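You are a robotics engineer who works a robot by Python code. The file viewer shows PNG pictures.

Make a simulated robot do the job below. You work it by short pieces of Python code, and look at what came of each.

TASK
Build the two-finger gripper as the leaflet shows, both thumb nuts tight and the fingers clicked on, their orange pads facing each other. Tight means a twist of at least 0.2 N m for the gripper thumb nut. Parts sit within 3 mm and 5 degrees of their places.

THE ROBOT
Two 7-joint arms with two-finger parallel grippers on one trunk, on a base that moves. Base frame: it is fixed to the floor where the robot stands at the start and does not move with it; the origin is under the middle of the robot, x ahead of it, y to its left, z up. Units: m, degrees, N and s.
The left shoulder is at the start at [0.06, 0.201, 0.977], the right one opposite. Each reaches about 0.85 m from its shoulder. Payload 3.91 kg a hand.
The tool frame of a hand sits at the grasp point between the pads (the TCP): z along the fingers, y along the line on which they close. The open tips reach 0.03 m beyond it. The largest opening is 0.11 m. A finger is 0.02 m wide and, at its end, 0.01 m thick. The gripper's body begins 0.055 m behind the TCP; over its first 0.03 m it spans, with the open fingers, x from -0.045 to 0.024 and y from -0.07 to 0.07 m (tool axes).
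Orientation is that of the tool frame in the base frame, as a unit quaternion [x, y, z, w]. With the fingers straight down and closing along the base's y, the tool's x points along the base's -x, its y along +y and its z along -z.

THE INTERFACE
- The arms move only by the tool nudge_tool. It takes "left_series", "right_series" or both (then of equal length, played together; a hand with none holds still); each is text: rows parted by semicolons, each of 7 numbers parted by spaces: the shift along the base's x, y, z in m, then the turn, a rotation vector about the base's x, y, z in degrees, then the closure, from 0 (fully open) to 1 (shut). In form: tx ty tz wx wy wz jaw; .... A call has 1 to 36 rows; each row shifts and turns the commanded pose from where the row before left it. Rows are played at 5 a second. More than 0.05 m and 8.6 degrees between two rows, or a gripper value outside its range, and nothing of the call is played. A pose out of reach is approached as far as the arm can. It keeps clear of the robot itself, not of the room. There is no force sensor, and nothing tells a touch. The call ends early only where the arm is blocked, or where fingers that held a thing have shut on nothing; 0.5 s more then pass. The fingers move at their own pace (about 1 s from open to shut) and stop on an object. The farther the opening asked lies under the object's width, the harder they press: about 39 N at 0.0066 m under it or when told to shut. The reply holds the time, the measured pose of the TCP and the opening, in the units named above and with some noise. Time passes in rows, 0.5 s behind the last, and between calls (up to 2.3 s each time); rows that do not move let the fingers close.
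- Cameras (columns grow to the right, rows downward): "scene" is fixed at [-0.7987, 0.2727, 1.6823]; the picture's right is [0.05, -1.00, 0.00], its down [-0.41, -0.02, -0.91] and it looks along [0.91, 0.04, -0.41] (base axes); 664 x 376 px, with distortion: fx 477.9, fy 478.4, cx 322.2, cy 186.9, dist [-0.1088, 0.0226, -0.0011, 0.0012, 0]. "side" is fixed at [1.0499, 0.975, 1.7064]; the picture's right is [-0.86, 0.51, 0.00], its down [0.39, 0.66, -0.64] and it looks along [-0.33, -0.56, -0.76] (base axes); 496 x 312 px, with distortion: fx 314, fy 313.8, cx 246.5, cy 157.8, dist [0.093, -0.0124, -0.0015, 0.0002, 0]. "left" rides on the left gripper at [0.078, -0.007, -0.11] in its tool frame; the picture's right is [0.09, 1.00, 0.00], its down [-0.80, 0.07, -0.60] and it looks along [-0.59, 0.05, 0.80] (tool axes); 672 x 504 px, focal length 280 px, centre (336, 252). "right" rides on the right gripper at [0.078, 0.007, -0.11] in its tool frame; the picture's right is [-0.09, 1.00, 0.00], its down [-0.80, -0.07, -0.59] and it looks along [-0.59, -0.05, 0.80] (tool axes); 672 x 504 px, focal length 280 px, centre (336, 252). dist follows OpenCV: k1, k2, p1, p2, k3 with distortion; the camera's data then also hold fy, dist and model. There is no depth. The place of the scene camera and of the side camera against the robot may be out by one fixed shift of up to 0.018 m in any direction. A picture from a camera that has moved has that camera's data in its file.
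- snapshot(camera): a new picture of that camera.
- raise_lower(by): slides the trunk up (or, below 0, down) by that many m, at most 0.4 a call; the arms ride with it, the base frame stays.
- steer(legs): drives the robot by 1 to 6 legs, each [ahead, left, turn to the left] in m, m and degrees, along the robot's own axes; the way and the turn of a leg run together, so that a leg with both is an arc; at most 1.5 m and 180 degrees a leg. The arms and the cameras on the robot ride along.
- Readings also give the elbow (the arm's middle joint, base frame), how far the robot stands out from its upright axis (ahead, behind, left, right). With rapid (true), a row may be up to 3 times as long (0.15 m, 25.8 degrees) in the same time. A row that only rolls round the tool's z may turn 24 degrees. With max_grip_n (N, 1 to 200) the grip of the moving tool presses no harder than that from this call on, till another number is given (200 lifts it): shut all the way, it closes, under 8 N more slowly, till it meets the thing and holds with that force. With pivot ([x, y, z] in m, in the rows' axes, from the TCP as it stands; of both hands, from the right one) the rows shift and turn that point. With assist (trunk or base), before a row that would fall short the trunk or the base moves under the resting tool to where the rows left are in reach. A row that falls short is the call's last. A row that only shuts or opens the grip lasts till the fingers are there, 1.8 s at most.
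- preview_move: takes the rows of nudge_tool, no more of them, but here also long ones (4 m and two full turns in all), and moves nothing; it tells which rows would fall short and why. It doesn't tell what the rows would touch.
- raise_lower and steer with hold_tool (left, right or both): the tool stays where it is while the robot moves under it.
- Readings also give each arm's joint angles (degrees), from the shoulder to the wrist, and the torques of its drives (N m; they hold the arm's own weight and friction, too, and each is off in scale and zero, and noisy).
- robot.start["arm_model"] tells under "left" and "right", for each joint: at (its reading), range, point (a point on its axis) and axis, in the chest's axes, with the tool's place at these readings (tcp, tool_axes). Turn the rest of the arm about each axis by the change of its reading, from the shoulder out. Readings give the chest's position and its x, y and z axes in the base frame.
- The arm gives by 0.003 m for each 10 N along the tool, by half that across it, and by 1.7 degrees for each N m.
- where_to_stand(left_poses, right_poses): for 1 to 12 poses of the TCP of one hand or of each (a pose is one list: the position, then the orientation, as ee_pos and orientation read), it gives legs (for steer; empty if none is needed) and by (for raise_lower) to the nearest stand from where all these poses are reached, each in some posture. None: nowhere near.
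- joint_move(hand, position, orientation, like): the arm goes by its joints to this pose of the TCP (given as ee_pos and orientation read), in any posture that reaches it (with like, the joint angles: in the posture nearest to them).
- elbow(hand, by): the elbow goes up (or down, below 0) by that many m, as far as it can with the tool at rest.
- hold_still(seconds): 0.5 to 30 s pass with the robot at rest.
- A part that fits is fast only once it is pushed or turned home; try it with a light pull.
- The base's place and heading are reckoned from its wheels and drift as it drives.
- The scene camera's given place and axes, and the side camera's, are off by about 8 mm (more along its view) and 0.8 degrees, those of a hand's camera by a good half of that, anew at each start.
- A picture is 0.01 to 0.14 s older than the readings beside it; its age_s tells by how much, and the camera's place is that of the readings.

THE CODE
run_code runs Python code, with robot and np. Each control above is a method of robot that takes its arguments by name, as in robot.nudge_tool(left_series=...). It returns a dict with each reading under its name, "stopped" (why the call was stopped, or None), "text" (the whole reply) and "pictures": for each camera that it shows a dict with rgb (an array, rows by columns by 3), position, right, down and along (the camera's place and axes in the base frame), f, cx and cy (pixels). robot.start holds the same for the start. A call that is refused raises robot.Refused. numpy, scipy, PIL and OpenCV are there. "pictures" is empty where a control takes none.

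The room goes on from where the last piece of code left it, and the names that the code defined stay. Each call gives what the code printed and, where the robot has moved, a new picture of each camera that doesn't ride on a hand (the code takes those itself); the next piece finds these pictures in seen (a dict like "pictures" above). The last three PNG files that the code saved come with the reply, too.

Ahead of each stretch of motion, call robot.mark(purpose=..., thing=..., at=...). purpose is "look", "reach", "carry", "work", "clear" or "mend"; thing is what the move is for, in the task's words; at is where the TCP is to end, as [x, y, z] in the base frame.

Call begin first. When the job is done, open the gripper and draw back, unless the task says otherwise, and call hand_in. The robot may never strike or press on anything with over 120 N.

Request:
begin()

```text
The code runs in /workdir/runs/start0.
time_s: 0.0
left_ee_pos: [0.462, 0.2088, 1.1228]
left_orientation: [0.0, 1.0, -0.001, -0.001]
left_finger_gap: 0.11
left_joint angles: [-15.4, 17.9, 0.7, 70.2, -19.6, 97.3, 14.5]
left_joint torques: [-4.27, -11.08, 1.55, -7.18, 0.05, 0.07, -0.18]
left_elbow: [0.1594, 0.2879, 1.2897]
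right_ee_pos: [0.394, -0.2072, 1.0395]
right_orientation: [0.0, 1.0, 0.001, -0.001]
right_finger_gap: 0.11
right_joint angles: [-9.1, 7.1, 5.9, 97.9, -20.3, 81.0, 19.3]
right_joint torques: [-2.11, -7.07, 2.04, -6.18, 0.04, 0.03, -0.01]
right_elbow: [0.0992, -0.312, 1.2971]
trunk travel left (down, up): [-0.421, 0.169]
robot x, y, heading: [0.0014, -0.0006, 0.1]
stands out: [0.507, 0.287, 0.356, 0.38]
chest position: [0.002, 0.0001, 0.9766]
chest axes: [[1.0, 0.0, -0.0015], [0.0, 1.0, 0.0], [0.0015, 0.0, 1.0]]
at 0 s; pictures: scene, side
```

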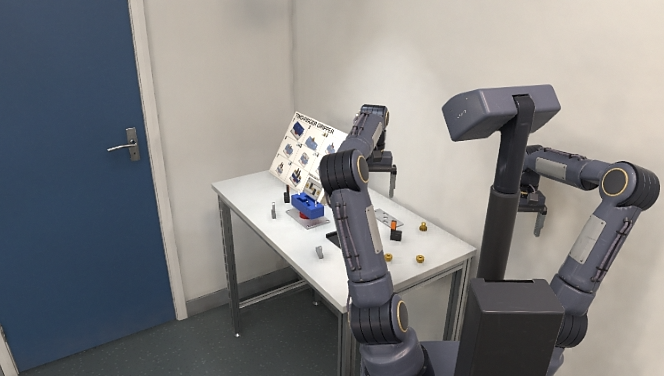

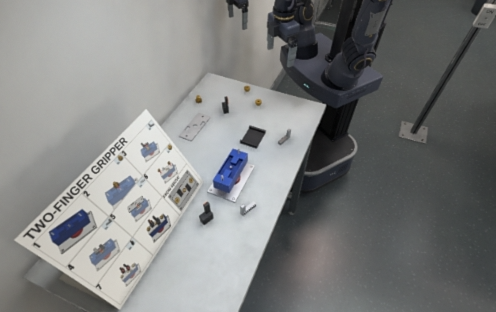

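```python
import numpy as np, cv2, json
from PIL import Image
print(robot.start.keys())
print(robot.start['arm_model'])
P={}
for c in ['scene','side','left','right']:
    r=robot.snapshot(camera=c)
    p=r['pictures'][c]
    P[c]=p
    print(c,{k:v for k,v in p.items() if k!='rgb'})
    Image.fromarray(p['rgb']).save(f'{c}0.png')
print(r['text'])
```

```text
dict_keys(['stopped', 'text', 'time_s', 'left_ee_pos', 'left_orientation', 'left_finger_gap', 'left_joint angles', 'left_joint torques', 'left_elbow', 'right_ee_pos', 'right_orientation', 'right_finger_gap', 'right_joint angles', 'right_joint torques', 'right_elbow', 'trunk travel left (down, up)', 'robot x, y, heading', 'stands out', 'chest position', 'chest axes', 'pictures', 'arm_model'])
{'left': {'at': [-15.4, 17.85, 0.68, 70.19, -19.62, 97.25, 14.46], 'range': [[-129.0, 129.0], [-84.0, 118.0], [-147.0, 147.0], [2.0, 152.0], [-164.0, 164.0], [-115.0, 115.0], [-172.0, 172.0]], 'point': [[0.0587, 0.1463, -0.1509], [0.0585, 0.2014, 0.0003], [0.0883, 0.2268, 0.0938], [0.1579, 0.2859, 0.3121], [0.2538, 0.2612, 0.3249], [0.4575, 0.2087, 0.3521], [0.4577, 0.2087, 0.2821]], 'axis': [[-0.0014, 0.3429, 0.9394], [0.266, 0.9056, -0.3302], [-0.2941, -0.25, -0.9225], [0.2768, 0.9015, -0.3326], [-0.9604, 0.2476, -0.1283], [0.2496, 0.9684, 0.0006], [-0.0021, 0.0, 1.0]], 'slides': [False, False, False, False, False, False, False], 'tcp': [0.458, 0.2087, 0.1471], 'tool_axes': [[-1.0, -0.0001, -0.0021], [-0.0001, 1.0, 0.0], [0.0021, 0.0, -1.0]]}, 'right': {'at': [-9.15, 7.11, 5.92, 97.94, -20.33, 80.96, 19.33], 'range': [[-129.0, 129.0], [-84.0, 118.0], [-147.0, 147.0], [2.0, 152.0], [-164.0, 164.0], [-115.0, 115.0], [-172.0, 172.0]], 'point': [[0.0587, -0.1462, -0.1509], [0.0585, -0.2014, 0.0003], [0.0708, -0.234, 0.0955], [0.0993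, -0.3101, 0.3177], [0.1924, -0.2775, 0.3023], [0.3902, -0.2081, 0.2694], [0.3903, -0.2081, 0.1994]], 'axis': [[0.0014, 0.3429, -0.9394], [-0.1595, 0.9274, 0.3383], [0.1208, -0.3217, 0.9391], [-0.2597, 0.9028, 0.3427], [0.9322, 0.327, -0.1551], [-0.331, 0.9436, -0.0005], [0.002, 0.0002, -1.0]], 'slides': [False, False, False, False, False, False, False], 'tcp': [0.3906, -0.2081, 0.0644], 'tool_axes': [[-1.0, -0.0001, -0.002], [-0.0001, 1.0, 0.0002], [0.002, 0.0002, -1.0]]}}
scene {'position': array([-0.7987,  0.2727,  1.6823]), 'right': array([ 0.0474, -0.9989,  0.    ]), 'down': array([-0.4101, -0.0194, -0.9118]), 'along': array([ 0.9108,  0.0432, -0.4106]), 'f': 477.9, 'cx': 322.2, 'cy': 186.9, 'fy': 478.4, 'dist': array([-0.1088,  0.0226, -0.0011,  0.0012,  0.    ]), 'model': 'radial', 'age_s': 0.086}
side {'position': array([1.0499, 0.975 , 1.7064]), 'right': array([-0.8616,  0.5075,  0.    ]), 'down': array([ 0.3881,  0.659 , -0.6443]), 'along': array([-0.327 , -0.5551, -0.7648]), 'f': 314.0, 'cx': 246.5, 'cy': 157.8, 'fy': 313.8, 'dist': array([ 0.093 , -0.0124, -0.0015,  0.0002,  0.    ]), 'model': 'radial', 'age_s': 0.059}
left {'position': array([0.3833, 0.2026, 1.2329]), 'right': array([-0.0879,  0.9961,  0.0017]), 'down': array([0.802 , 0.0698, 0.5931]), 'along': array([ 0.5907,  0.0534, -0.8051]), 'f': 280.0, 'cx': 336.0, 'cy': 252.0, 'age_s': 0.04}
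right {'position': array([ 0.3151, -0.2014,  1.1506]), 'right': array([ 8.790e-02,  9.961e-01, -4.000e-04]), 'down': array([ 0.8013, -0.0704,  0.5941]), 'along': array([ 0.5919, -0.0525, -0.8043]), 'f': 280.0, 'cx': 336.0, 'cy': 252.0, 'age_s': 0.028}
taken
at 0 s; pictures: side0.png, left0.png, right0.png
```

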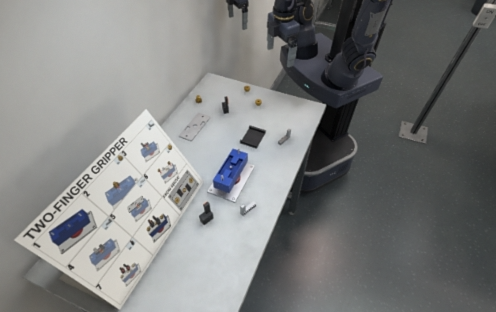

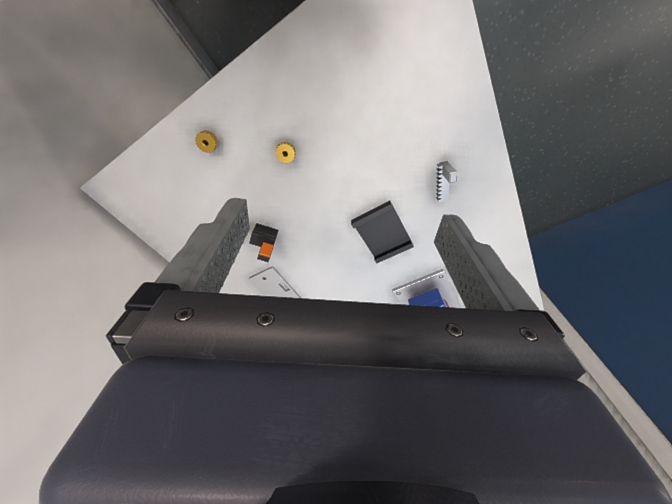

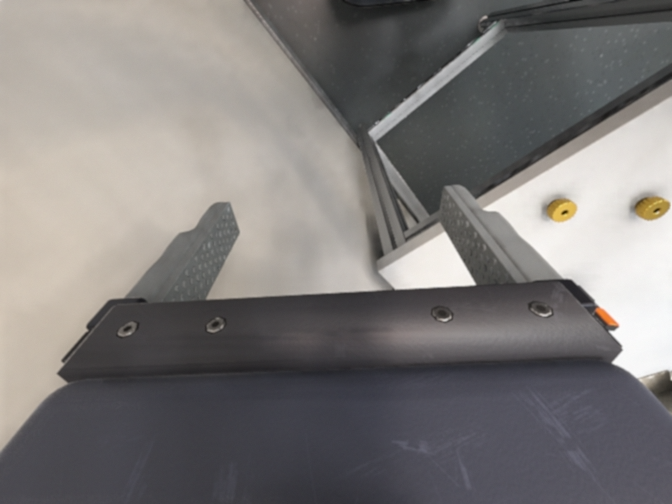

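```python
def avg(cam,n=8):
    ims=[]
    for i in range(n):
        p=robot.snapshot(camera=cam)['pictures'][cam]
        ims.append(p['rgb'].astype(np.float32))
    q=dict(p); q['rgb']=np.clip(np.mean(ims,0),0,255).astype(np.uint8)
    return q
def crop(p,x0,y0,x1,y1,s,name):
    im=p['rgb'] if isinstance(p,dict) else p
    c=cv2.resize(im[y0:y1,x0:x1],None,fx=s,fy=s,interpolation=cv2.INTER_CUBIC)
    Image.fromarray(c).save(name)
P['side']=avg('side'); P['scene']=avg('scene')
crop(P['side'],0,95,220,312,5,'a.png')
crop(P['side'],165,65,335,240,6,'b.png')
crop(P['scene'],250,100,450,280,6,'c.png')
```

```text
at 0 s; pictures: a.png, b.png, c.png
```

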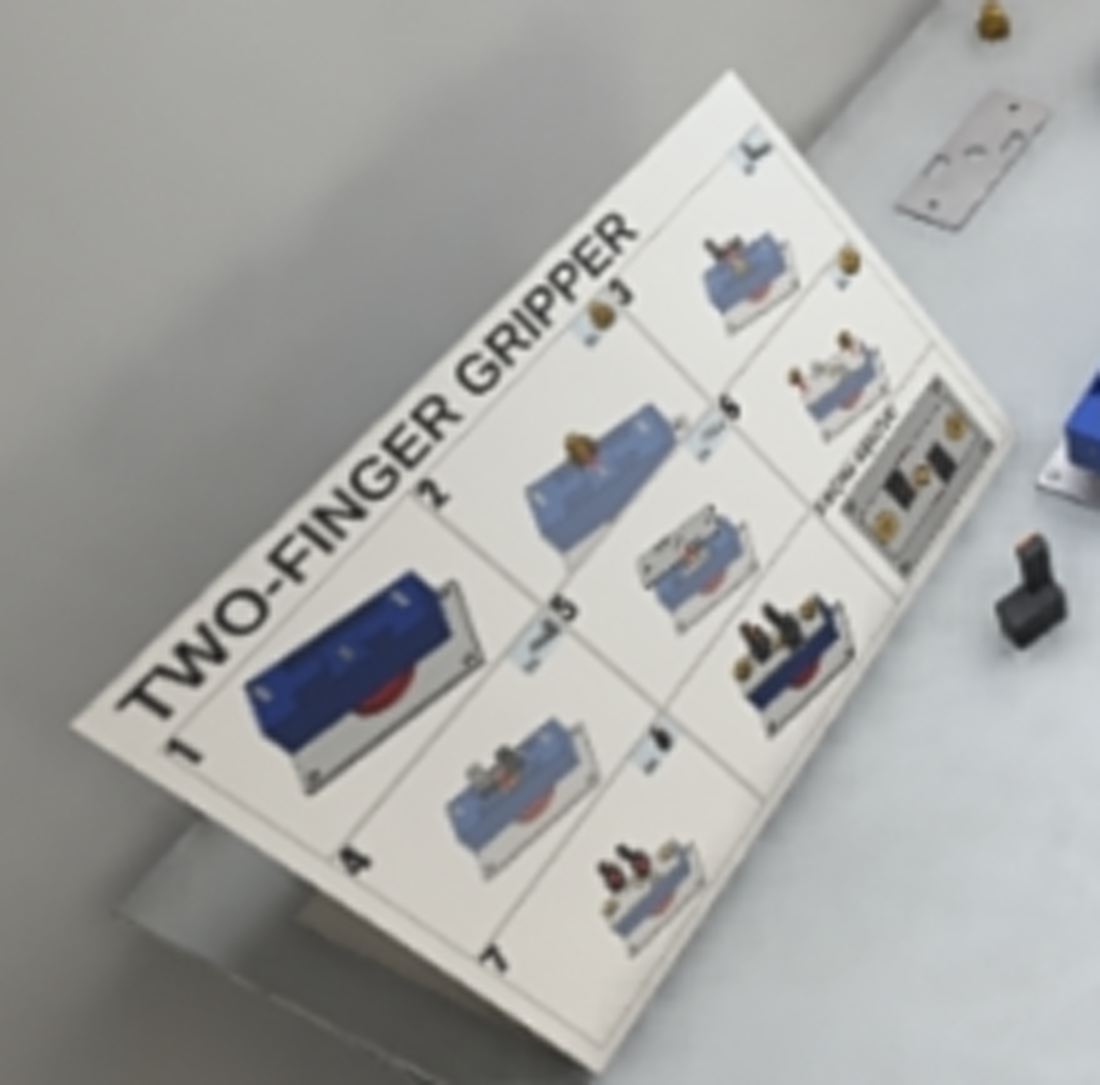

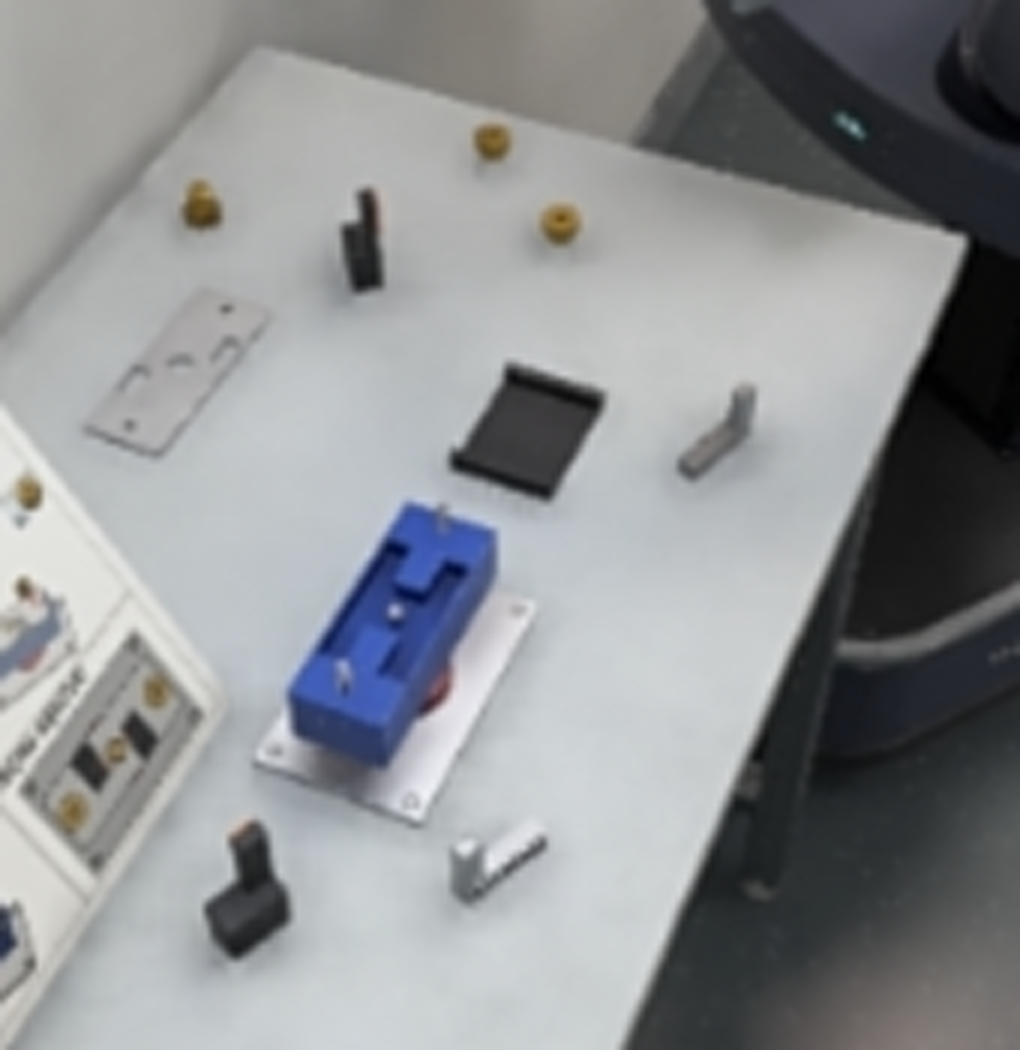

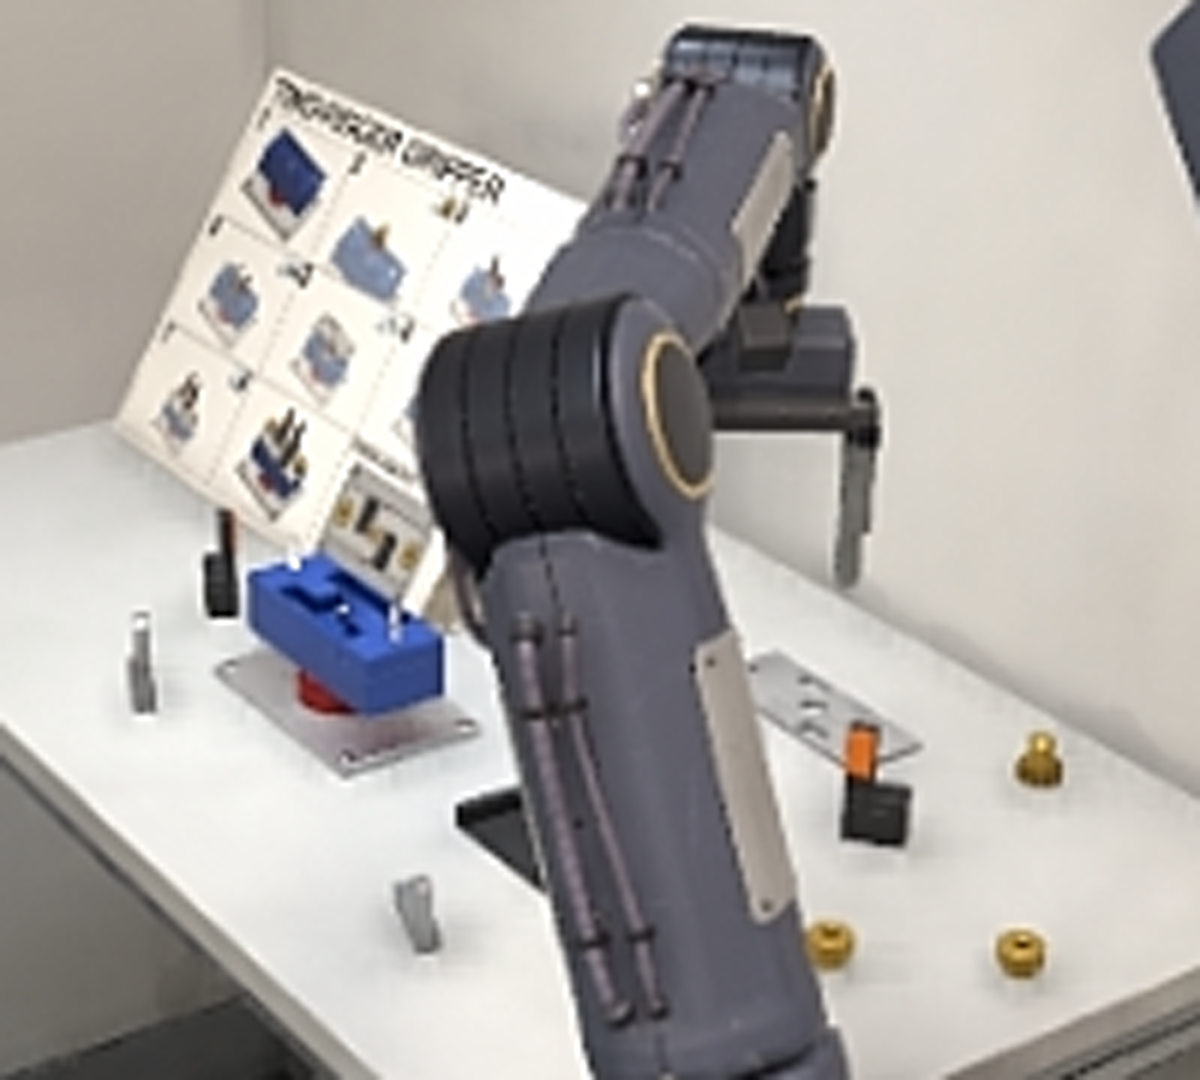

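```python
from scipy.spatial.transform import Rotation as R
from scipy.optimize import least_squares
def Kof(p):
    return np.array([[p['f'],0,p['cx']],[0,p.get('fy',p['f']),p['cy']],[0,0,1.]])
def Rof(p):
    M=np.array([p['right'],p['down'],p['along']],float)
    U,S,Vt=np.linalg.svd(M); return U@Vt
def ray(p,uv):
    d=np.array(p.get('dist',np.zeros(5)),float)
    n=cv2.undistortPoints(np.array([[uv]],float),Kof(p),d)[0,0]
    v=Rof(p).T@np.array([n[0],n[1],1.]); return np.array(p['position'],float),v/np.linalg.norm(v)
def proj(p,X):
    X=np.atleast_2d(np.array(X,float))
    Xc=(X-np.array(p['position']))@Rof(p).T
    d=np.array(p.get('dist',np.zeros(5)),float)
    uv,_=cv2.projectPoints(Xc,np.zeros(3),np.zeros(3),Kof(p),d)
    return uv[:,0,:]
def onz(p,uv,z):
    o,v=ray(p,uv); return o+v*(z-o[2])/v[2]
def tri(obs):
    A=np.zeros((3,3));b=np.zeros(3)
    for p,uv in obs:
        o,v=ray(p,uv); M=np.eye(3)-np.outer(v,v); A+=M;b+=M@o
    X=np.linalg.solve(A,b)
    return X,[np.round(proj(p,X)[0]-uv,1) for p,uv in obs]
def cp(x0,y0,s,u,v): return (x0+(u+.5)/s-.5,y0+(v+.5)/s-.5)
np.set_printoptions(precision=4,suppress=True)
S=lambda u,v:(P['side'],cp(165,65,6,u,v))
C=lambda u,v:(P['scene'],cp(250,100,6,u,v))
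L=lambda u,v:(P['left'],(u,v))
Rr=lambda u,v:(P['right'],(u,v))
print('nutA',tri([S(492,138),C(1021,942),L(205,142),Rr(564,212)]))
print('nutA hands',tri([L(205,142),Rr(564,212)]))
print('nutB',tri([S(561,218),C(830,935),L(285,154),Rr(657,211)]))
print('nutB hands',tri([L(285,154),Rr(657,211)]))
print('pinion',tri([S(200,188),C(1042,740)]))
print('body pin',tri([S(395,608),C(345,610)]))
print('stud near',tri([S(441,508),C(395,610)]))
print('stud far',tri([S(341,665),C(296,545)]))
print('corner',tri([S(260,47),L(81,187),Rr(380,270)]))
print('rack1 top',tri([S(745,390),C(415,882),L(453,179)]))
print('rack2 top',tri([S(466,850),C(141,618)]))
print('finger1 top',tri([S(367,192),C(862,727),L(264,257)]))
print('base corner',tri([S(422,822),C(215,670)]))
print('base corner',tri([S(537,599),C(343,773),L(443,270)]))
print('cover corner',tri([S(270,312),L(249,276)]))
A=lambda u,v:(P['side'],cp(0,95,5,u,v))
print('leaf TL',tri([A(72,722),C(277,68)]))
print('leaf BL',tri([A(603,1072),C(112,425)]))
for n,uv in dict(c1=(260,47),c2=(967,238),c3=(622,1048),c4=(0,345)).items():
    print(n,onz(*S(*uv),0.75))
```

```text
nutA (array([0.4917, 0.0366, 0.8687]), [array([1. , 0.9]), array([-3.4, -0.8]), array([-10.1,  -3.1]), array([-6. ,  2.4])])
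nutA hands (array([0.4942, 0.0468, 0.8636]), [array([ 0.3, -1.4]), array([-0.5,  1.5])])
nutB (array([0.4963, 0.1368, 0.8712]), [array([1.1, 0.7]), array([-3.4, -1.8]), array([-9.1, -3.5]), array([-6.5,  1.2])])
nutB hands (array([0.4994, 0.148 , 0.8675]), [array([ 0.3, -1.2]), array([-0.6,  1.3])])
pinion (array([ 0.6982, -0.0147,  0.8761]), [array([0.1, 0.2]), array([ 0.2, -0.2])])
body pin (array([0.7735, 0.4031, 0.9145]), [array([-0.1, -0.1]), array([-0.1,  0. ])])
stud near (array([0.7265, 0.3701, 0.9376]), [array([-0.2, -0.2]), array([-0.3,  0.2])])
stud far (array([0.8223, 0.437 , 0.9352]), [array([-0., -0.]), array([-0.,  0.])])
corner (array([ 0.5797, -0.1613,  0.8492]), [array([0.9, 2. ]), array([-7.7, -0.9]), array([0.6, 3.2])])
rack1 top (array([0.5015, 0.3513, 0.8953]), [array([0.6, 0.4]), array([-1.9, -1.9]), array([-7.1, -3.1])])
rack2 top (array([0.8083, 0.5366, 0.8879]), [array([-0.5, -0.5]), array([-0.5,  0.3])])
finger1 top (array([0.6284, 0.1096, 0.9234]), [array([1. , 1.8]), array([-2.5, -1.2]), array([-10.6,  -0.3])])
base corner (array([0.8092, 0.4908, 0.8519]), [array([-0.5, -0.5]), array([-0.5,  0.3])])
base corner (array([0.6773, 0.4037, 0.8606]), [array([1.4, 0.3]), array([-1.8, -1.5]), array([-6.4, -1.2])])
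cover corner (array([0.7087, 0.091 , 0.8634]), [array([-2.2, -2.2]), array([ 5.8, -4.3])])
leaf TL (array([1.2936, 0.4917, 1.1117]), [array([-0.1, -0.1]), array([-0.1,  0.1])])
leaf BL (array([1.2033, 0.6169, 0.8553]), [array([-0.8, -0.9]), array([-0.6,  0.3])])
c1 [ 0.5214 -0.3107  0.75  ]
c2 [0.1632 0.1883 0.75  ]
c3 [0.756  0.6154 0.75  ]
c4 [ 0.8458 -0.0765  0.75  ]
at 0 s; pictures: none, as the robot has not moved
```

```python
def rect(p,o,ex,ey,w,h,res):
    us,vs=np.meshgrid(np.arange(w),np.arange(h))
    X=np.array(o)+us.reshape(-1,1)*res*np.array(ex)+vs.reshape(-1,1)*res*np.array(ey)
    Xc=(X-np.array(p['position']))@Rof(p).T
    x=Xc[:,0]/Xc[:,2];y=Xc[:,1]/Xc[:,2]
    k1,k2,p1,p2,k3=p.get('dist',np.zeros(5)); r2=x*x+y*y
    f=1+k1*r2+k2*r2*r2
    xd=x*f+2*p1*x*y+p2*(r2+2*x*x); yd=y*f+p1*(r2+2*y*y)+2*p2*x*y
    u=xd*p['f']+p['cx']; v=yd*p.get('fy',p['f'])+p['cy']
    u[Xc[:,2]<=0]=-10
    return cv2.remap(p['rgb'],u.reshape(h,w).astype(np.float32),v.reshape(h,w).astype(np.float32),cv2.INTER_CUBIC)
im=rect(P['side'],[1.4,0.95,0.85],[0,-1,0],[-1,0,0],1200,1250,0.001).copy()
for x in np.arange(0.2,1.41,0.1):
    v=int(round((1.4-x)*1000)); cv2.line(im,(0,v),(1200,v),(255,0,0),1); cv2.putText(im,f'x{x:.1f}',(2,v-2),0,0.5,(255,255,0),1)
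for y in np.arange(-0.2,0.95,0.1):
    u=int(round((0.95-y)*1000)); cv2.line(im,(u,0),(u,1250),(255,0,0),1); cv2.putText(im,f'y{y:.1f}',(u+2,1240),0,0.5,(255,255,0),1)
Image.fromarray(im).save('a.png')
src=np.array([cp(0,95,5,*q) for q in [(72,722),(730,68),(1018,430),(603,1072)]],np.float32)
H=cv2.getPerspectiveTransform(src,np.array([[0,0],[1400,0],[1400,990],[0,990]],np.float32))
Image.fromarray(cv2.warpPerspective(P['side']['rgb'],H,(1400,990),flags=cv2.INTER_CUBIC)).save('b.png')
crop(P['left'],180,120,480,320,4,'c.png')
for n,uv in dict(c1=(260,47),c2=(967,238),c3=(622,1048),c4=(0,345)).items():
    print(n,onz(*S(*uv),0.85))
print(onz(*A(1018,430),0.852))
```

```text
c1 [ 0.5766 -0.1762  0.85  ]
c2 [0.2559 0.2705 0.85  ]
c3 [0.7867 0.653  0.85  ]
c4 [0.8672 0.0335 0.85  ]
[0.8601 0.3674 0.852 ]
at 0 s; pictures: a.png, b.png, c.png
```

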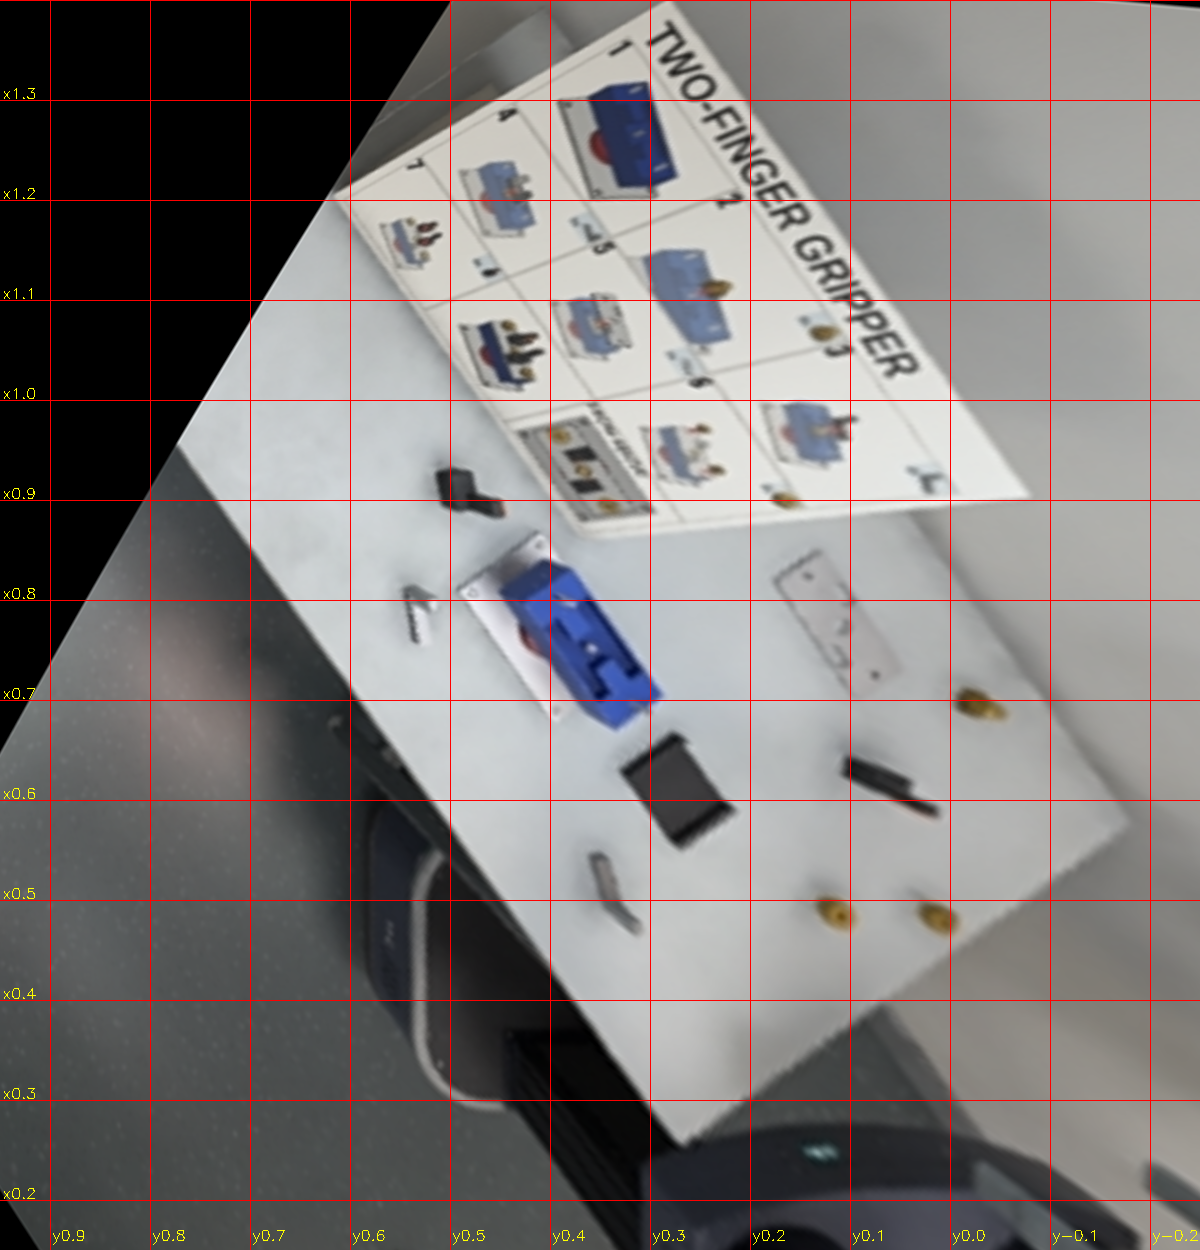

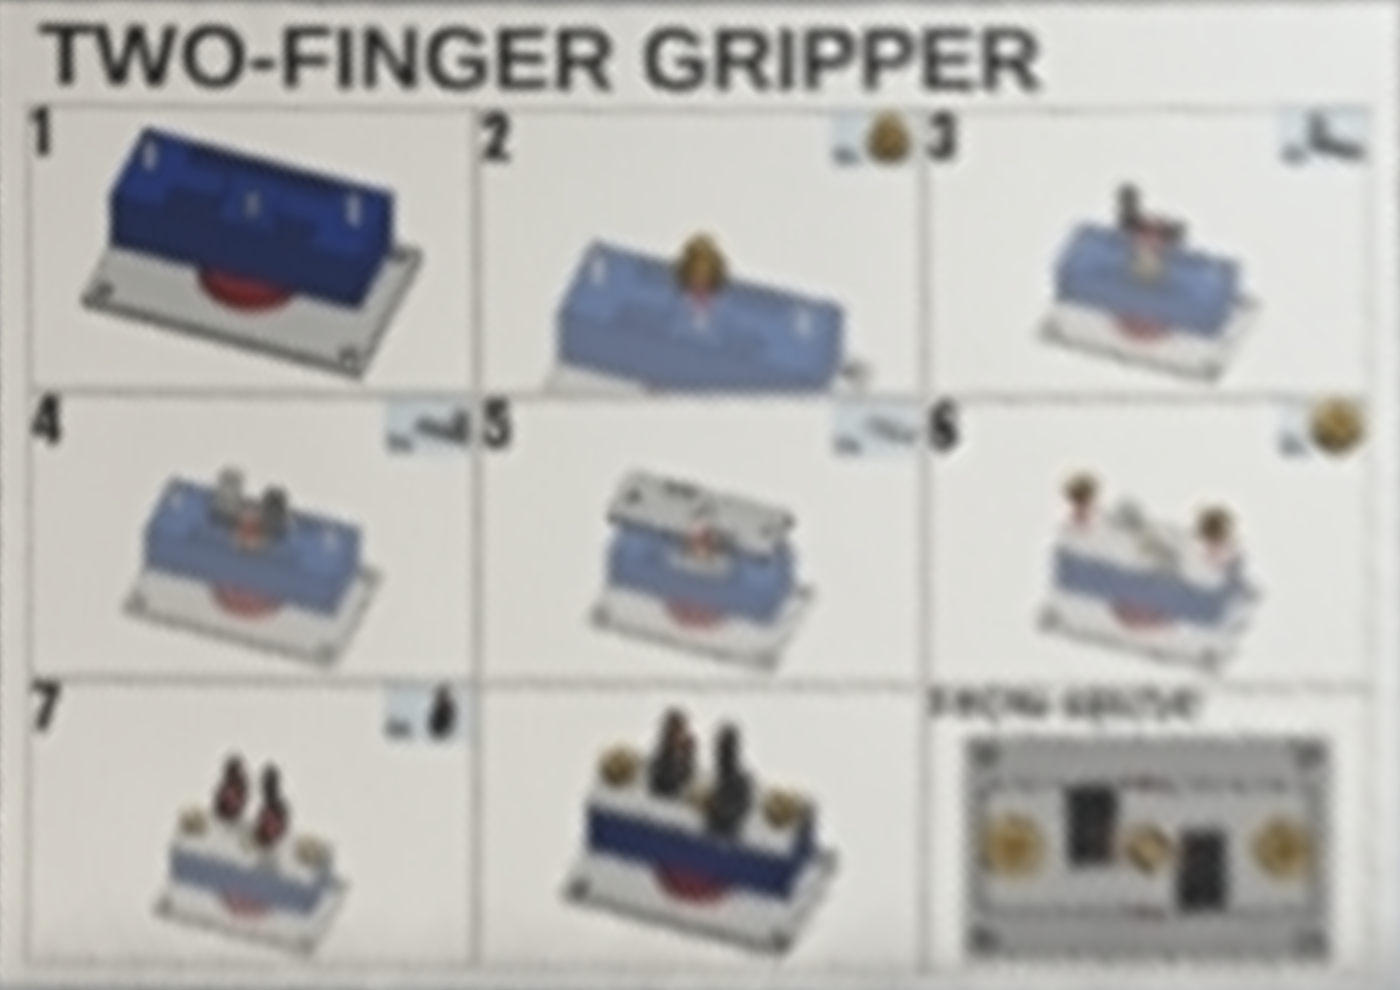

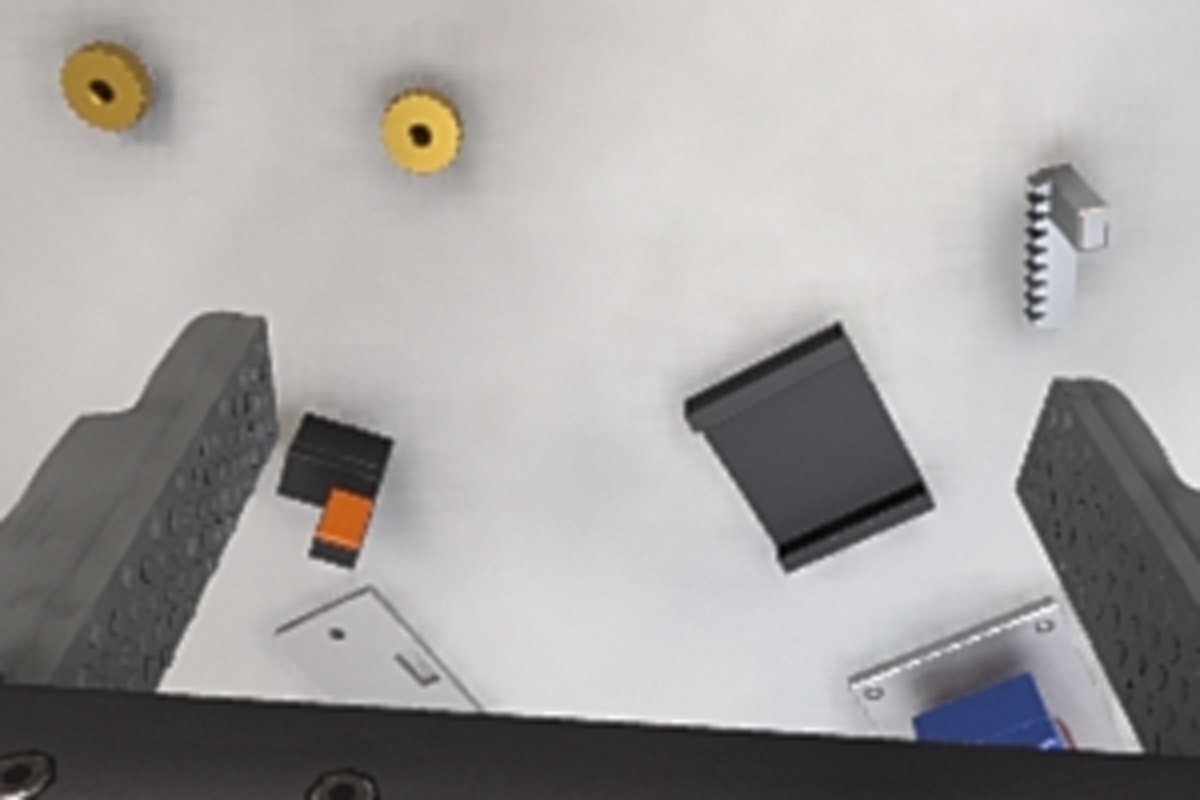

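```python
crop(P['side'],255,0,405,225,5,'a.png')
crop(P['scene'],200,160,600,376,3,'b.png')
crop(P['right'],250,0,672,200,3,'c.png')
print(robot.where_to_stand(left_poses=[[0.808,0.537,0.9,0,1,0,0],[0.915,0.5,0.9,0,1,0,0],[0.775,0.40,1.0,0,1,0,0]],right_poses=[[0.70,-0.01,0.9,0,1,0,0],[0.775,0.40,1.0,0,1,0,0],[0.775,0.11,0.88,0,1,0,0]]))
print(robot.where_to_stand(left_poses=[[0.808,0.537,0.9,0,1,0,0],[0.915,0.5,0.9,0,1,0,0],[0.775,0.40,1.0,0,1,0,0]],right_poses=[[0.82,0.44,1.0,0,1,0,0],[0.775,0.11,0.88,0,1,0,0]]))
```

```text
{'stopped': None, 'text': 'legs: [[0.525, 0.525, 0.0]]\nby: -0.1', 'legs': [[0.525, 0.525, 0.0]], 'by': -0.1, 'pictures': {}}
{'stopped': None, 'text': 'legs: [[0.525, 0.525, 0.0]]\nby: -0.1', 'legs': [[0.525, 0.525, 0.0]], 'by': -0.1, 'pictures': {}}
at 0 s; pictures: scene, side, a.png, b.png, c.png
```

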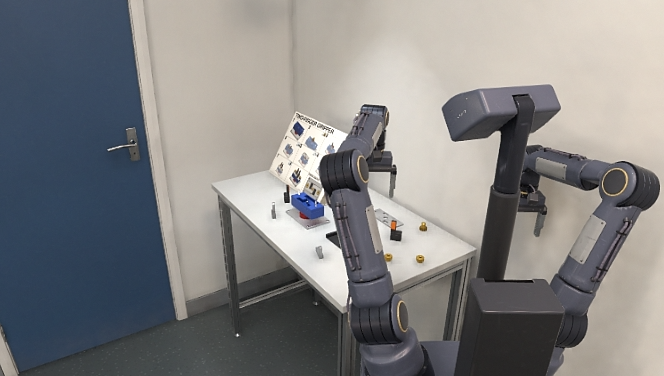

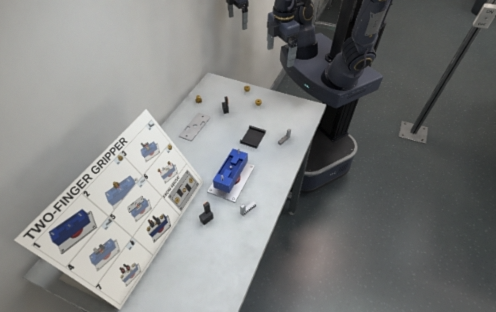

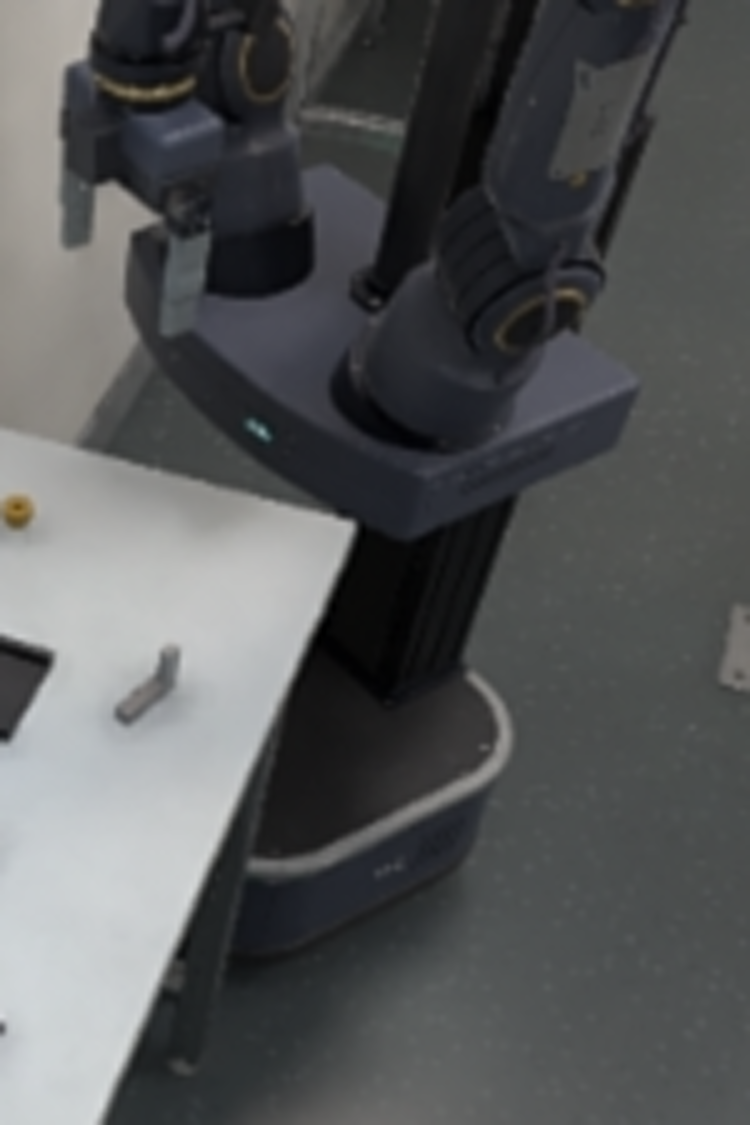

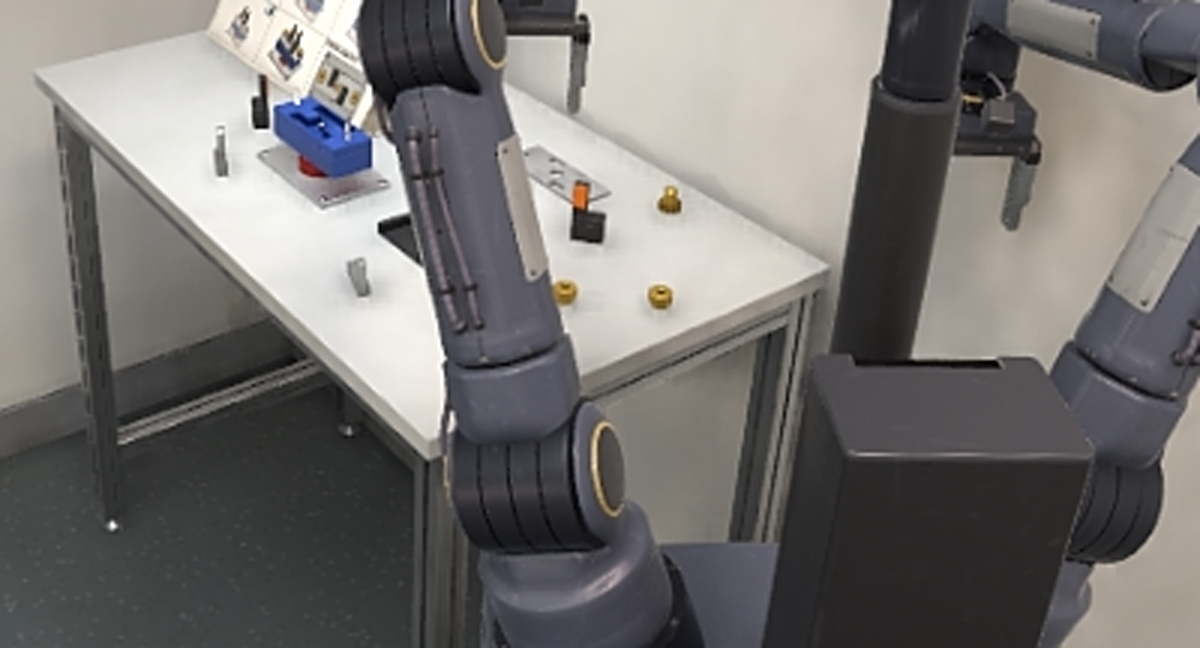

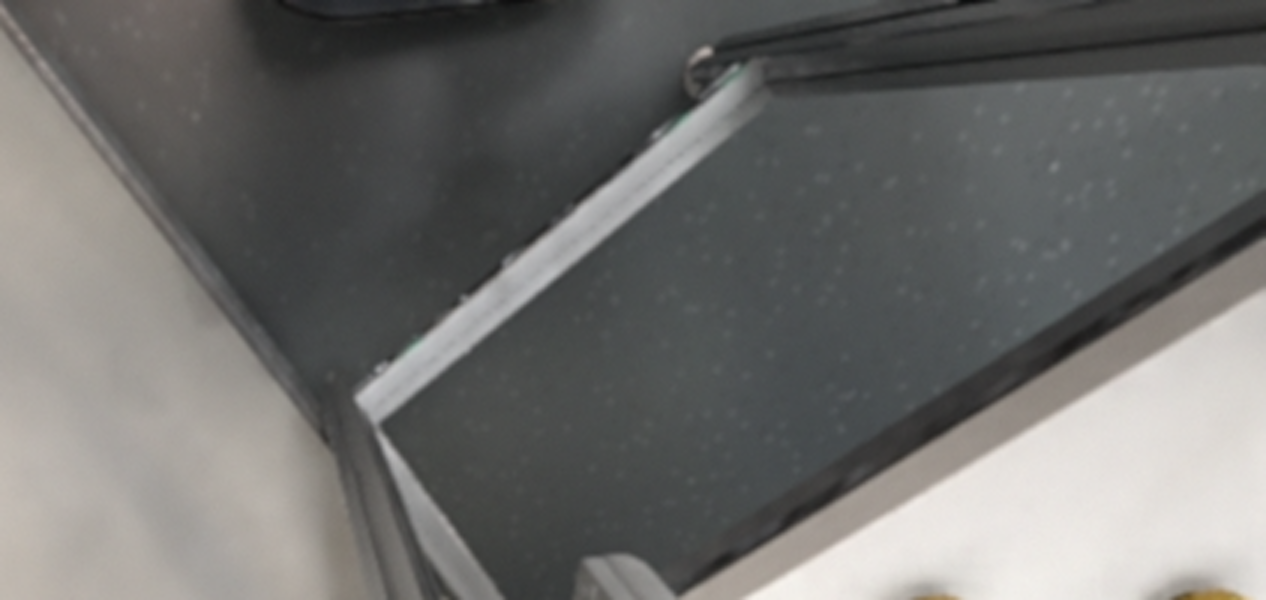

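```python
A=lambda u,v:(P['side'],cp(255,0,5,u,v))
for z in (0.78,0.80,0.82,0.84):
    print(z,[onz(*A(*q),z)[:2] for q in [(420,475),(640,380),(135,235),(330,165),(265,390)]])
for z in (0.15,0.2,0.25,0.3):
    print(z,[onz(*A(*q),z)[:2] for q in [(250,872),(300,872),(490,775),(512,735),(470,675)]])
print('leg',onz(*A(180,1068),0), onz(P['right'],(483,23),0))
print('base from right cam',[onz(P['right'],(370,6),z) for z in (0.05,0.2)])
B=lambda u,v:(P['scene'],cp(200,160,3,u,v))
print('table', [onz(*B(*q),0.85)[:2] for q in [(35,70),(430,445),(830,268)]])
print('legs',onz(*B(112,530),0))
print('pole',onz(P['side'],(413,132),0))
AM=robot.start['arm_model']
def fk(side,q):
    m=AM[side]; T=np.eye(4); pts=[]
    for i in range(7):
        ax=np.array(m['axis'][i]);ax/=np.linalg.norm(ax); pt=np.array(m['point'][i])
        pts.append(T[:3,:3]@pt+T[:3,3])
        Ri=R.from_rotvec(ax*np.radians(q[i]-m['at'][i])).as_matrix()
        Ti=np.eye(4);Ti[:3,:3]=Ri;Ti[:3,3]=pt-Ri@pt
        T=T@Ti
    return T[:3,:3]@np.array(m['tcp'])+T[:3,3], T[:3,:3]@np.array(m['tool_axes']).T, np.array(pts)
print(fk('left',robot.start['left_joint angles'])[:2])
rs=[robot.snapshot(camera='left') for i in range(10)]
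print(rs[0].keys())
print(np.array([r['pictures']['left']['position'] for r in rs]))
print(np.array([r['pictures']['left']['along'] for r in rs]))
print(np.std([r['pictures']['left']['rgb'].astype(float) for r in rs],0).mean())
```

```text
0.78 [array([0.0985, 0.1906]), array([-0.1718,  0.1897]), array([ 0.0925, -0.2773]), array([-0.1747, -0.2807]), array([0.1401, 0.0145])]
0.8 [array([0.119 , 0.2076]), array([-0.1454,  0.2067]), array([ 0.1132, -0.2503]), array([-0.1482, -0.2536]), array([0.1597, 0.0353])]
0.82 [array([0.1396, 0.2245]), array([-0.119 ,  0.2236]), array([ 0.1338, -0.2233]), array([-0.1218, -0.2265]), array([0.1793, 0.056 ])]
0.84 [array([0.1601, 0.2414]), array([-0.0927,  0.2406]), array([ 0.1545, -0.1962]), array([-0.0953, -0.1994]), array([0.199 , 0.0767])]
0.15 [array([0.1412, 0.141 ]), array([0.0882, 0.1721]), array([-0.2204,  0.1706]), array([-0.2931,  0.1326]), array([-0.3219,  0.0211])]
0.2 [array([0.1704, 0.1678]), array([0.1191, 0.1979]), array([-0.1796,  0.1964]), array([-0.2499,  0.1597]), array([-0.2779,  0.0517])]
0.25 [array([0.1996, 0.1946]), array([0.15  , 0.2237]), array([-0.1388,  0.2223]), array([-0.2068,  0.1867]), array([-0.2338,  0.0823])]
0.3 [array([0.2288, 0.2214]), array([0.1809, 0.2495]), array([-0.098 ,  0.2481]), array([-0.1637,  0.2138]), array([-0.1897,  0.113 ])]
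leg [0.3129 0.2594 0.    ] [0.2996 0.2694 0.    ]
base from right cam [array([ 0.2309, -0.0933,  0.05  ]), array([ 0.2424, -0.108 ,  0.2   ])]
table [array([1.0657, 0.8439]), array([0.2471, 0.2656]), array([ 0.5696, -0.1751])]
legs [1.0569 0.7968 0.    ]
pole [-0.8726  0.1493  0.    ]
(array([0.4579, 0.2084, 0.1468]), array([[-1.    , -0.0001,  0.0003],
       [-0.0001,  1.    ,  0.0001],
       [-0.0003,  0.0001, -1.    ]]))
dict_keys(['stopped', 'text', 'taken', 'pictures'])
[[0.3833 0.2026 1.2329]
 [0.3833 0.2026 1.2329]
 [0.3833 0.2026 1.2329]
 [0.3833 0.2026 1.2329]
 [0.3833 0.2026 1.2329]
 [0.3833 0.2026 1.2329]
 [0.3833 0.2026 1.2329]
 [0.3833 0.2026 1.2329]
 [0.3833 0.2026 1.2329]
 [0.3833 0.2026 1.2329]]
[[ 0.5907  0.0534 -0.8051]
 [ 0.5907  0.0534 -0.8051]
 [ 0.5907  0.0534 -0.8051]
 [ 0.5907  0.0534 -0.8051]
 [ 0.5907  0.0534 -0.8051]
 [ 0.5907  0.0534 -0.8051]
 [ 0.5907  0.0534 -0.8051]
 [ 0.5907  0.0534 -0.8051]
 [ 0.5907  0.0534 -0.8051]
 [ 0.5907  0.0534 -0.8051]]
4.680745712644626
at 0 s; pictures: none, as the robot has not moved
```

```python
TH=np.radians(-54.7); O=np.array([0.252,0.272,0.0])
RT=R.from_euler('z',TH).as_matrix()   # table frame -> base frame (X into table, Y left)
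T2B=lambda p:O+RT@np.array(p,float)
B2T=lambda p:RT.T@(np.array(p,float)-O)
def arc(p0,p1,n=40):
    dth=p1[2]-p0[2]; out=[]
    Rm=lambda a:np.array([[np.cos(a),-np.sin(a)],[np.sin(a),np.cos(a)]])
    V=lambda a:np.eye(2) if abs(a)<1e-6 else np.array([[np.sin(a),-(1-np.cos(a))],[1-np.cos(a),np.sin(a)]])/a
    d=Rm(p0[2]).T@(np.array(p1[:2])-p0[:2]); v=np.linalg.solve(V(dth),d)
    for s in np.linspace(0,1,n): out.append([*(np.array(p0[:2])+Rm(p0[2])@V(dth*s)@v*s),p0[2]+dth*s])
    return np.array(out),[v[0],v[1],np.degrees(dth)],d
leg=np.array([0.305,0.266])
def clear(p):
    c,s=np.cos(p[2]),np.sin(p[2]); Rm=np.array([[c,-s],[s,c]])
    q=np.abs(Rm.T@(leg-p[:2]))-np.array([0.245,0.23])+0.06
    cb=np.linalg.norm(np.maximum(q,0))+min(max(q),0)-0.06-0.03
    ys=np.linspace(-0.225,0.225,30); pl=np.c_[0.182-0.045*(ys/0.225)**2,ys]@Rm.T+p[:2]
    t=(pl-O[:2])@RT[:2,:2]
    ct=np.min(np.hypot(np.minimum(t[:,0],0),np.minimum(t[:,1],0)))
    return cb,ct
goal=[*T2B([-0.235,0.38,0])[:2],TH]; print(goal,clear(np.zeros(3)),clear(np.array(goal)))
for mid in [(-0.03,0.40,-15),(0.0,0.48,-25),(0.03,0.52,-35),(0.05,0.55,-45),(0.0,0.55,-30),(0.08,0.58,-40),(0.1,0.6,-54.7)]:
    m=[mid[0],mid[1],np.radians(mid[2])]
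    a,l1,d1=arc([0,0,0],m); b,l2,d2=arc(m,goal)
    ca=np.array([clear(p) for p in a]);cb=np.array([clear(p) for p in b])
    print(mid,np.round(l1,3),np.round(l2,3),d1,d2,ca.min(0),cb.min(0))
def ik(side,pos,Rm,q0=None):
    m=AM[side]; q0=np.array(m['at'] if q0 is None else q0,float); rg=np.array(m['range'])
    def f(q):
        p,Rq,_=fk(side,q); return np.r_[(p-pos)*1000,R.from_matrix(Rq@Rm.T).as_rotvec()*300,(q-q0)*0.01]
    s=least_squares(f,q0,bounds=(rg[:,0],rg[:,1])); return s.x,np.linalg.norm(s.fun[:6])
D0=np.diag([-1.,1,-1])
def Rtool(yaw,tilt=0,roll=0): # table frame; tilt>0 points the fingers ahead (away from the camera)
    return R.from_euler('z',yaw,degrees=True).as_matrix()@R.from_euler('y',-tilt,degrees=True).as_matrix()@R.from_euler('x',roll,degrees=True).as_matrix()@D0
for h in (0.977,1.05):
  for n,sd,p,y,t in [('pinion','right',(0.49,0.195,0.895),0,15),('cover','right',(0.433,0.33,0.885),90,0),('cover up','right',(0.433,0.33,0.95),90,0),('body','right',(0.194,0.5,1.03),0,0),('body','right',(0.194,0.5,1.03),90,0),('rack1','right',(0.078,0.25,0.9),0,0),('rack2','left',(0.106,0.604,0.9),0,0),('leaf','left',(0.2,0.75,1.12),0,35)]:
    q,e=ik(sd,np.array(p)-[-0.235,0.38,h],Rtool(y,t)); print(h,n,np.round(q),round(e,1))
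```

```text
[np.float64(0.4263357425003371), np.float64(0.6833782309345697), np.float64(-0.9546951008408983)] (np.float64(0.06367498169838837), np.float64(0.12423365083583432)) (np.float64(0.10048964911916539), np.float64(0.05305350772889414))
(-0.03, 0.4, -15) [ -0.082   0.394 -15.   ] [  0.217   0.503 -39.7  ] [-0.03  0.4 ] [0.3674 0.3918] [0.0369 0.0953] [0.0133 0.0531]
(0.0, 0.48, -25) [ -0.105   0.472 -25.   ] [  0.199   0.434 -29.7  ] [0.   0.48] [0.3004 0.3645] [0.0323 0.089 ] [0.0281 0.0531]
(0.03, 0.52, -35) [ -0.13    0.513 -35.   ] [  0.167   0.397 -19.7  ] [0.03 0.52] [0.2309 0.3612] [0.0288 0.0853] [0.0335 0.0531]
(0.05, 0.55, -45) [ -0.169   0.541 -45.   ] [ 0.141  0.374 -9.7  ] [0.05 0.55] [0.1718 0.3604] [0.0286 0.0875] [0.0397 0.0531]
(0.0, 0.55, -30) [ -0.144   0.537 -30.   ] [  0.227   0.389 -24.7  ] [0.   0.55] [0.3025 0.3287] [0.0365 0.0967] [0.0524 0.0531]
(0.08, 0.58, -40) [ -0.126   0.584 -40.   ] [  0.159   0.326 -14.7  ] [0.08 0.58] [0.1989 0.3018] [0.0232 0.0761] [0.0467 0.0531]
(0.1, 0.6, -54.7) [ -0.194   0.601 -54.7  ] [0.121 0.315 0.   ] [0.1 0.6] [0.1205 0.3145] [0.0253 0.084 ] [0.0508 0.0531]
0.977 pinion [ -4.  65.   3.  32. -25.  70.   9.] 0.0
0.977 cover [-15.  75.  11.  22. -29.  90. -70.] 0.0
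0.977 cover up [-18.  79.   4.   2. -24. 105. -76.] 2.3
0.977 body [-42.  46.   8.  63. -19.  87.  52.] 0.0
0.977 body [-35.  48.  23.  63. -29.  89. -32.] 0.0
0.977 rack1 [-16.  12.   8. 126. -25.  53.  42.] 0.0
0.977 rack2 [ -9.   9.  -5. 123. -25.  53.  20.] 0.0
0.977 leaf [ -8.  -8. -16.  95. -16.  55. -11.] 0.0
1.05 pinion [ -2.  69.   3.  38. -26.  61.  10.] 0.0
1.05 cover [-11.  78.  12.  29. -31.  81. -68.] 0.0
1.05 cover up [-14.  75.  11.  23. -29.  89. -70.] 0.0
1.05 body [-40.  49.   7.  73. -20.  75.  54.] 0.0
1.05 body [-31.  51.  23.  73. -31.  78. -29.] 0.0
1.05 rack1 [-18.  24.   1. 131. -33.  37.  48.] 0.0
1.05 rack2 [ -6.  19.  -7. 127. -30.  37.  24.] 0.0
1.05 leaf [ -5.  -7. -19. 106. -14.  41. -14.] 0.0
at 0 s; pictures: none, as the robot has not moved
```

```python
m=[-0.02,0.56,np.radians(-30)]
a,l1,_=arc([0,0,0],m); b,l2,_=arc(m,goal)
robot.mark(purpose='reach',thing='gripper parts on the table',at=[float(x) for x in T2B([0.16,0.17,1.11])])
r=robot.steer(legs=[[float(x) for x in l1],[float(x) for x in l2]])
print(r['text'])
if not r['stopped']:
    r=robot.raise_lower(by=0.07); print(r['text'])
last=r
for c in ['left','right']:
    P[c+'1']=avg(c); Image.fromarray(P[c+'1']['rgb']).save(c+'.png')
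    print({k:v for k,v in P[c+'1'].items() if k!='rgb'})
```

```text
time_s: 5.7
left_ee_pos: [0.8567, 0.4047, 1.124]
left_orientation: [0.47, 0.883, 0.001, -0.001]
left_finger_gap: 0.11
left_joint angles: [-15.4, 17.8, 0.7, 70.2, -19.6, 97.3, 14.5]
left_joint torques: [-3.96, -10.26, 1.1, -7.46, -0.01, 0.02, -0.19]
left_elbow: [0.7533, 0.6974, 1.2889]
right_ee_pos: [0.4726, 0.2282, 1.04]
right_orientation: [0.471, 0.882, 0.001, -0.001]
right_finger_gap: 0.11
right_joint angles: [-9.2, 7.1, 5.9, 97.9, -20.3, 81.1, 19.3]
right_joint torques: [-1.95, -6.47, 2.02, -6.3, 0.07, -0.07, -0.07]
right_elbow: [0.2265, 0.4162, 1.2954]
trunk travel left (down, up): [-0.421, 0.169]
robot x, y, heading: [0.4278, 0.6734, -56.0]
stands out: [0.506, 0.287, 0.355, 0.381]
chest position: [0.428, 0.6691, 0.9771]
chest axes: [[0.5564, -0.8309, -0.0012], [0.8309, 0.5564, 0.0003], [0.0004, -0.0012, 1.0]]
time_s: 7.1
left_ee_pos: [0.8588, 0.4042, 1.1912]
left_orientation: [0.47, 0.883, 0.001, -0.001]
left_finger_gap: 0.11
left_joint angles: [-15.3, 17.9, 0.7, 70.2, -19.6, 97.3, 14.4]
left_joint torques: [-4.74, -10.67, 1.27, -7.24, 0.07, 0.22, -0.21]
left_elbow: [0.7565, 0.6983, 1.3576]
right_ee_pos: [0.4726, 0.2286, 1.1105]
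right_orientation: [0.471, 0.882, 0.001, -0.002]
right_finger_gap: 0.11
right_joint angles: [-9.4, 7.1, 5.6, 98.0, -20.3, 81.0, 19.3]
right_joint torques: [-2.56, -7.56, 2.27, -6.34, 0.09, 0.12, -0.03]
right_elbow: [0.2283, 0.4117, 1.3648]
trunk travel left (down, up): [-0.491, 0.099]
robot x, y, heading: [0.4276, 0.6734, -56.0]
stands out: [0.508, 0.287, 0.356, 0.38]
chest position: [0.4279, 0.6702, 1.047]
chest axes: [[0.5566, -0.8308, -0.0016], [0.8308, 0.5566, 0.0], [0.0009, -0.0014, 1.0]]
{'position': array([0.8074, 0.4642, 1.3017]), 'right': array([0.7778, 0.6285, 0.0004]), 'down': array([ 0.5056, -0.6262,  0.5935]), 'along': array([ 0.3732, -0.4614, -0.8049]), 'f': 280.0, 'cx': 336.0, 'cy': 252.0, 'age_s': 0.032}
{'position': array([0.4349, 0.2965, 1.2195]), 'right': array([0.8764, 0.4816, 0.0002]), 'down': array([ 0.3881, -0.7065,  0.5917]), 'along': array([ 0.2851, -0.5186, -0.8061]), 'f': 280.0, 'cx': 336.0, 'cy': 252.0, 'age_s': 0.019}
at 7 s; pictures: scene, side, left.png, right.png
```

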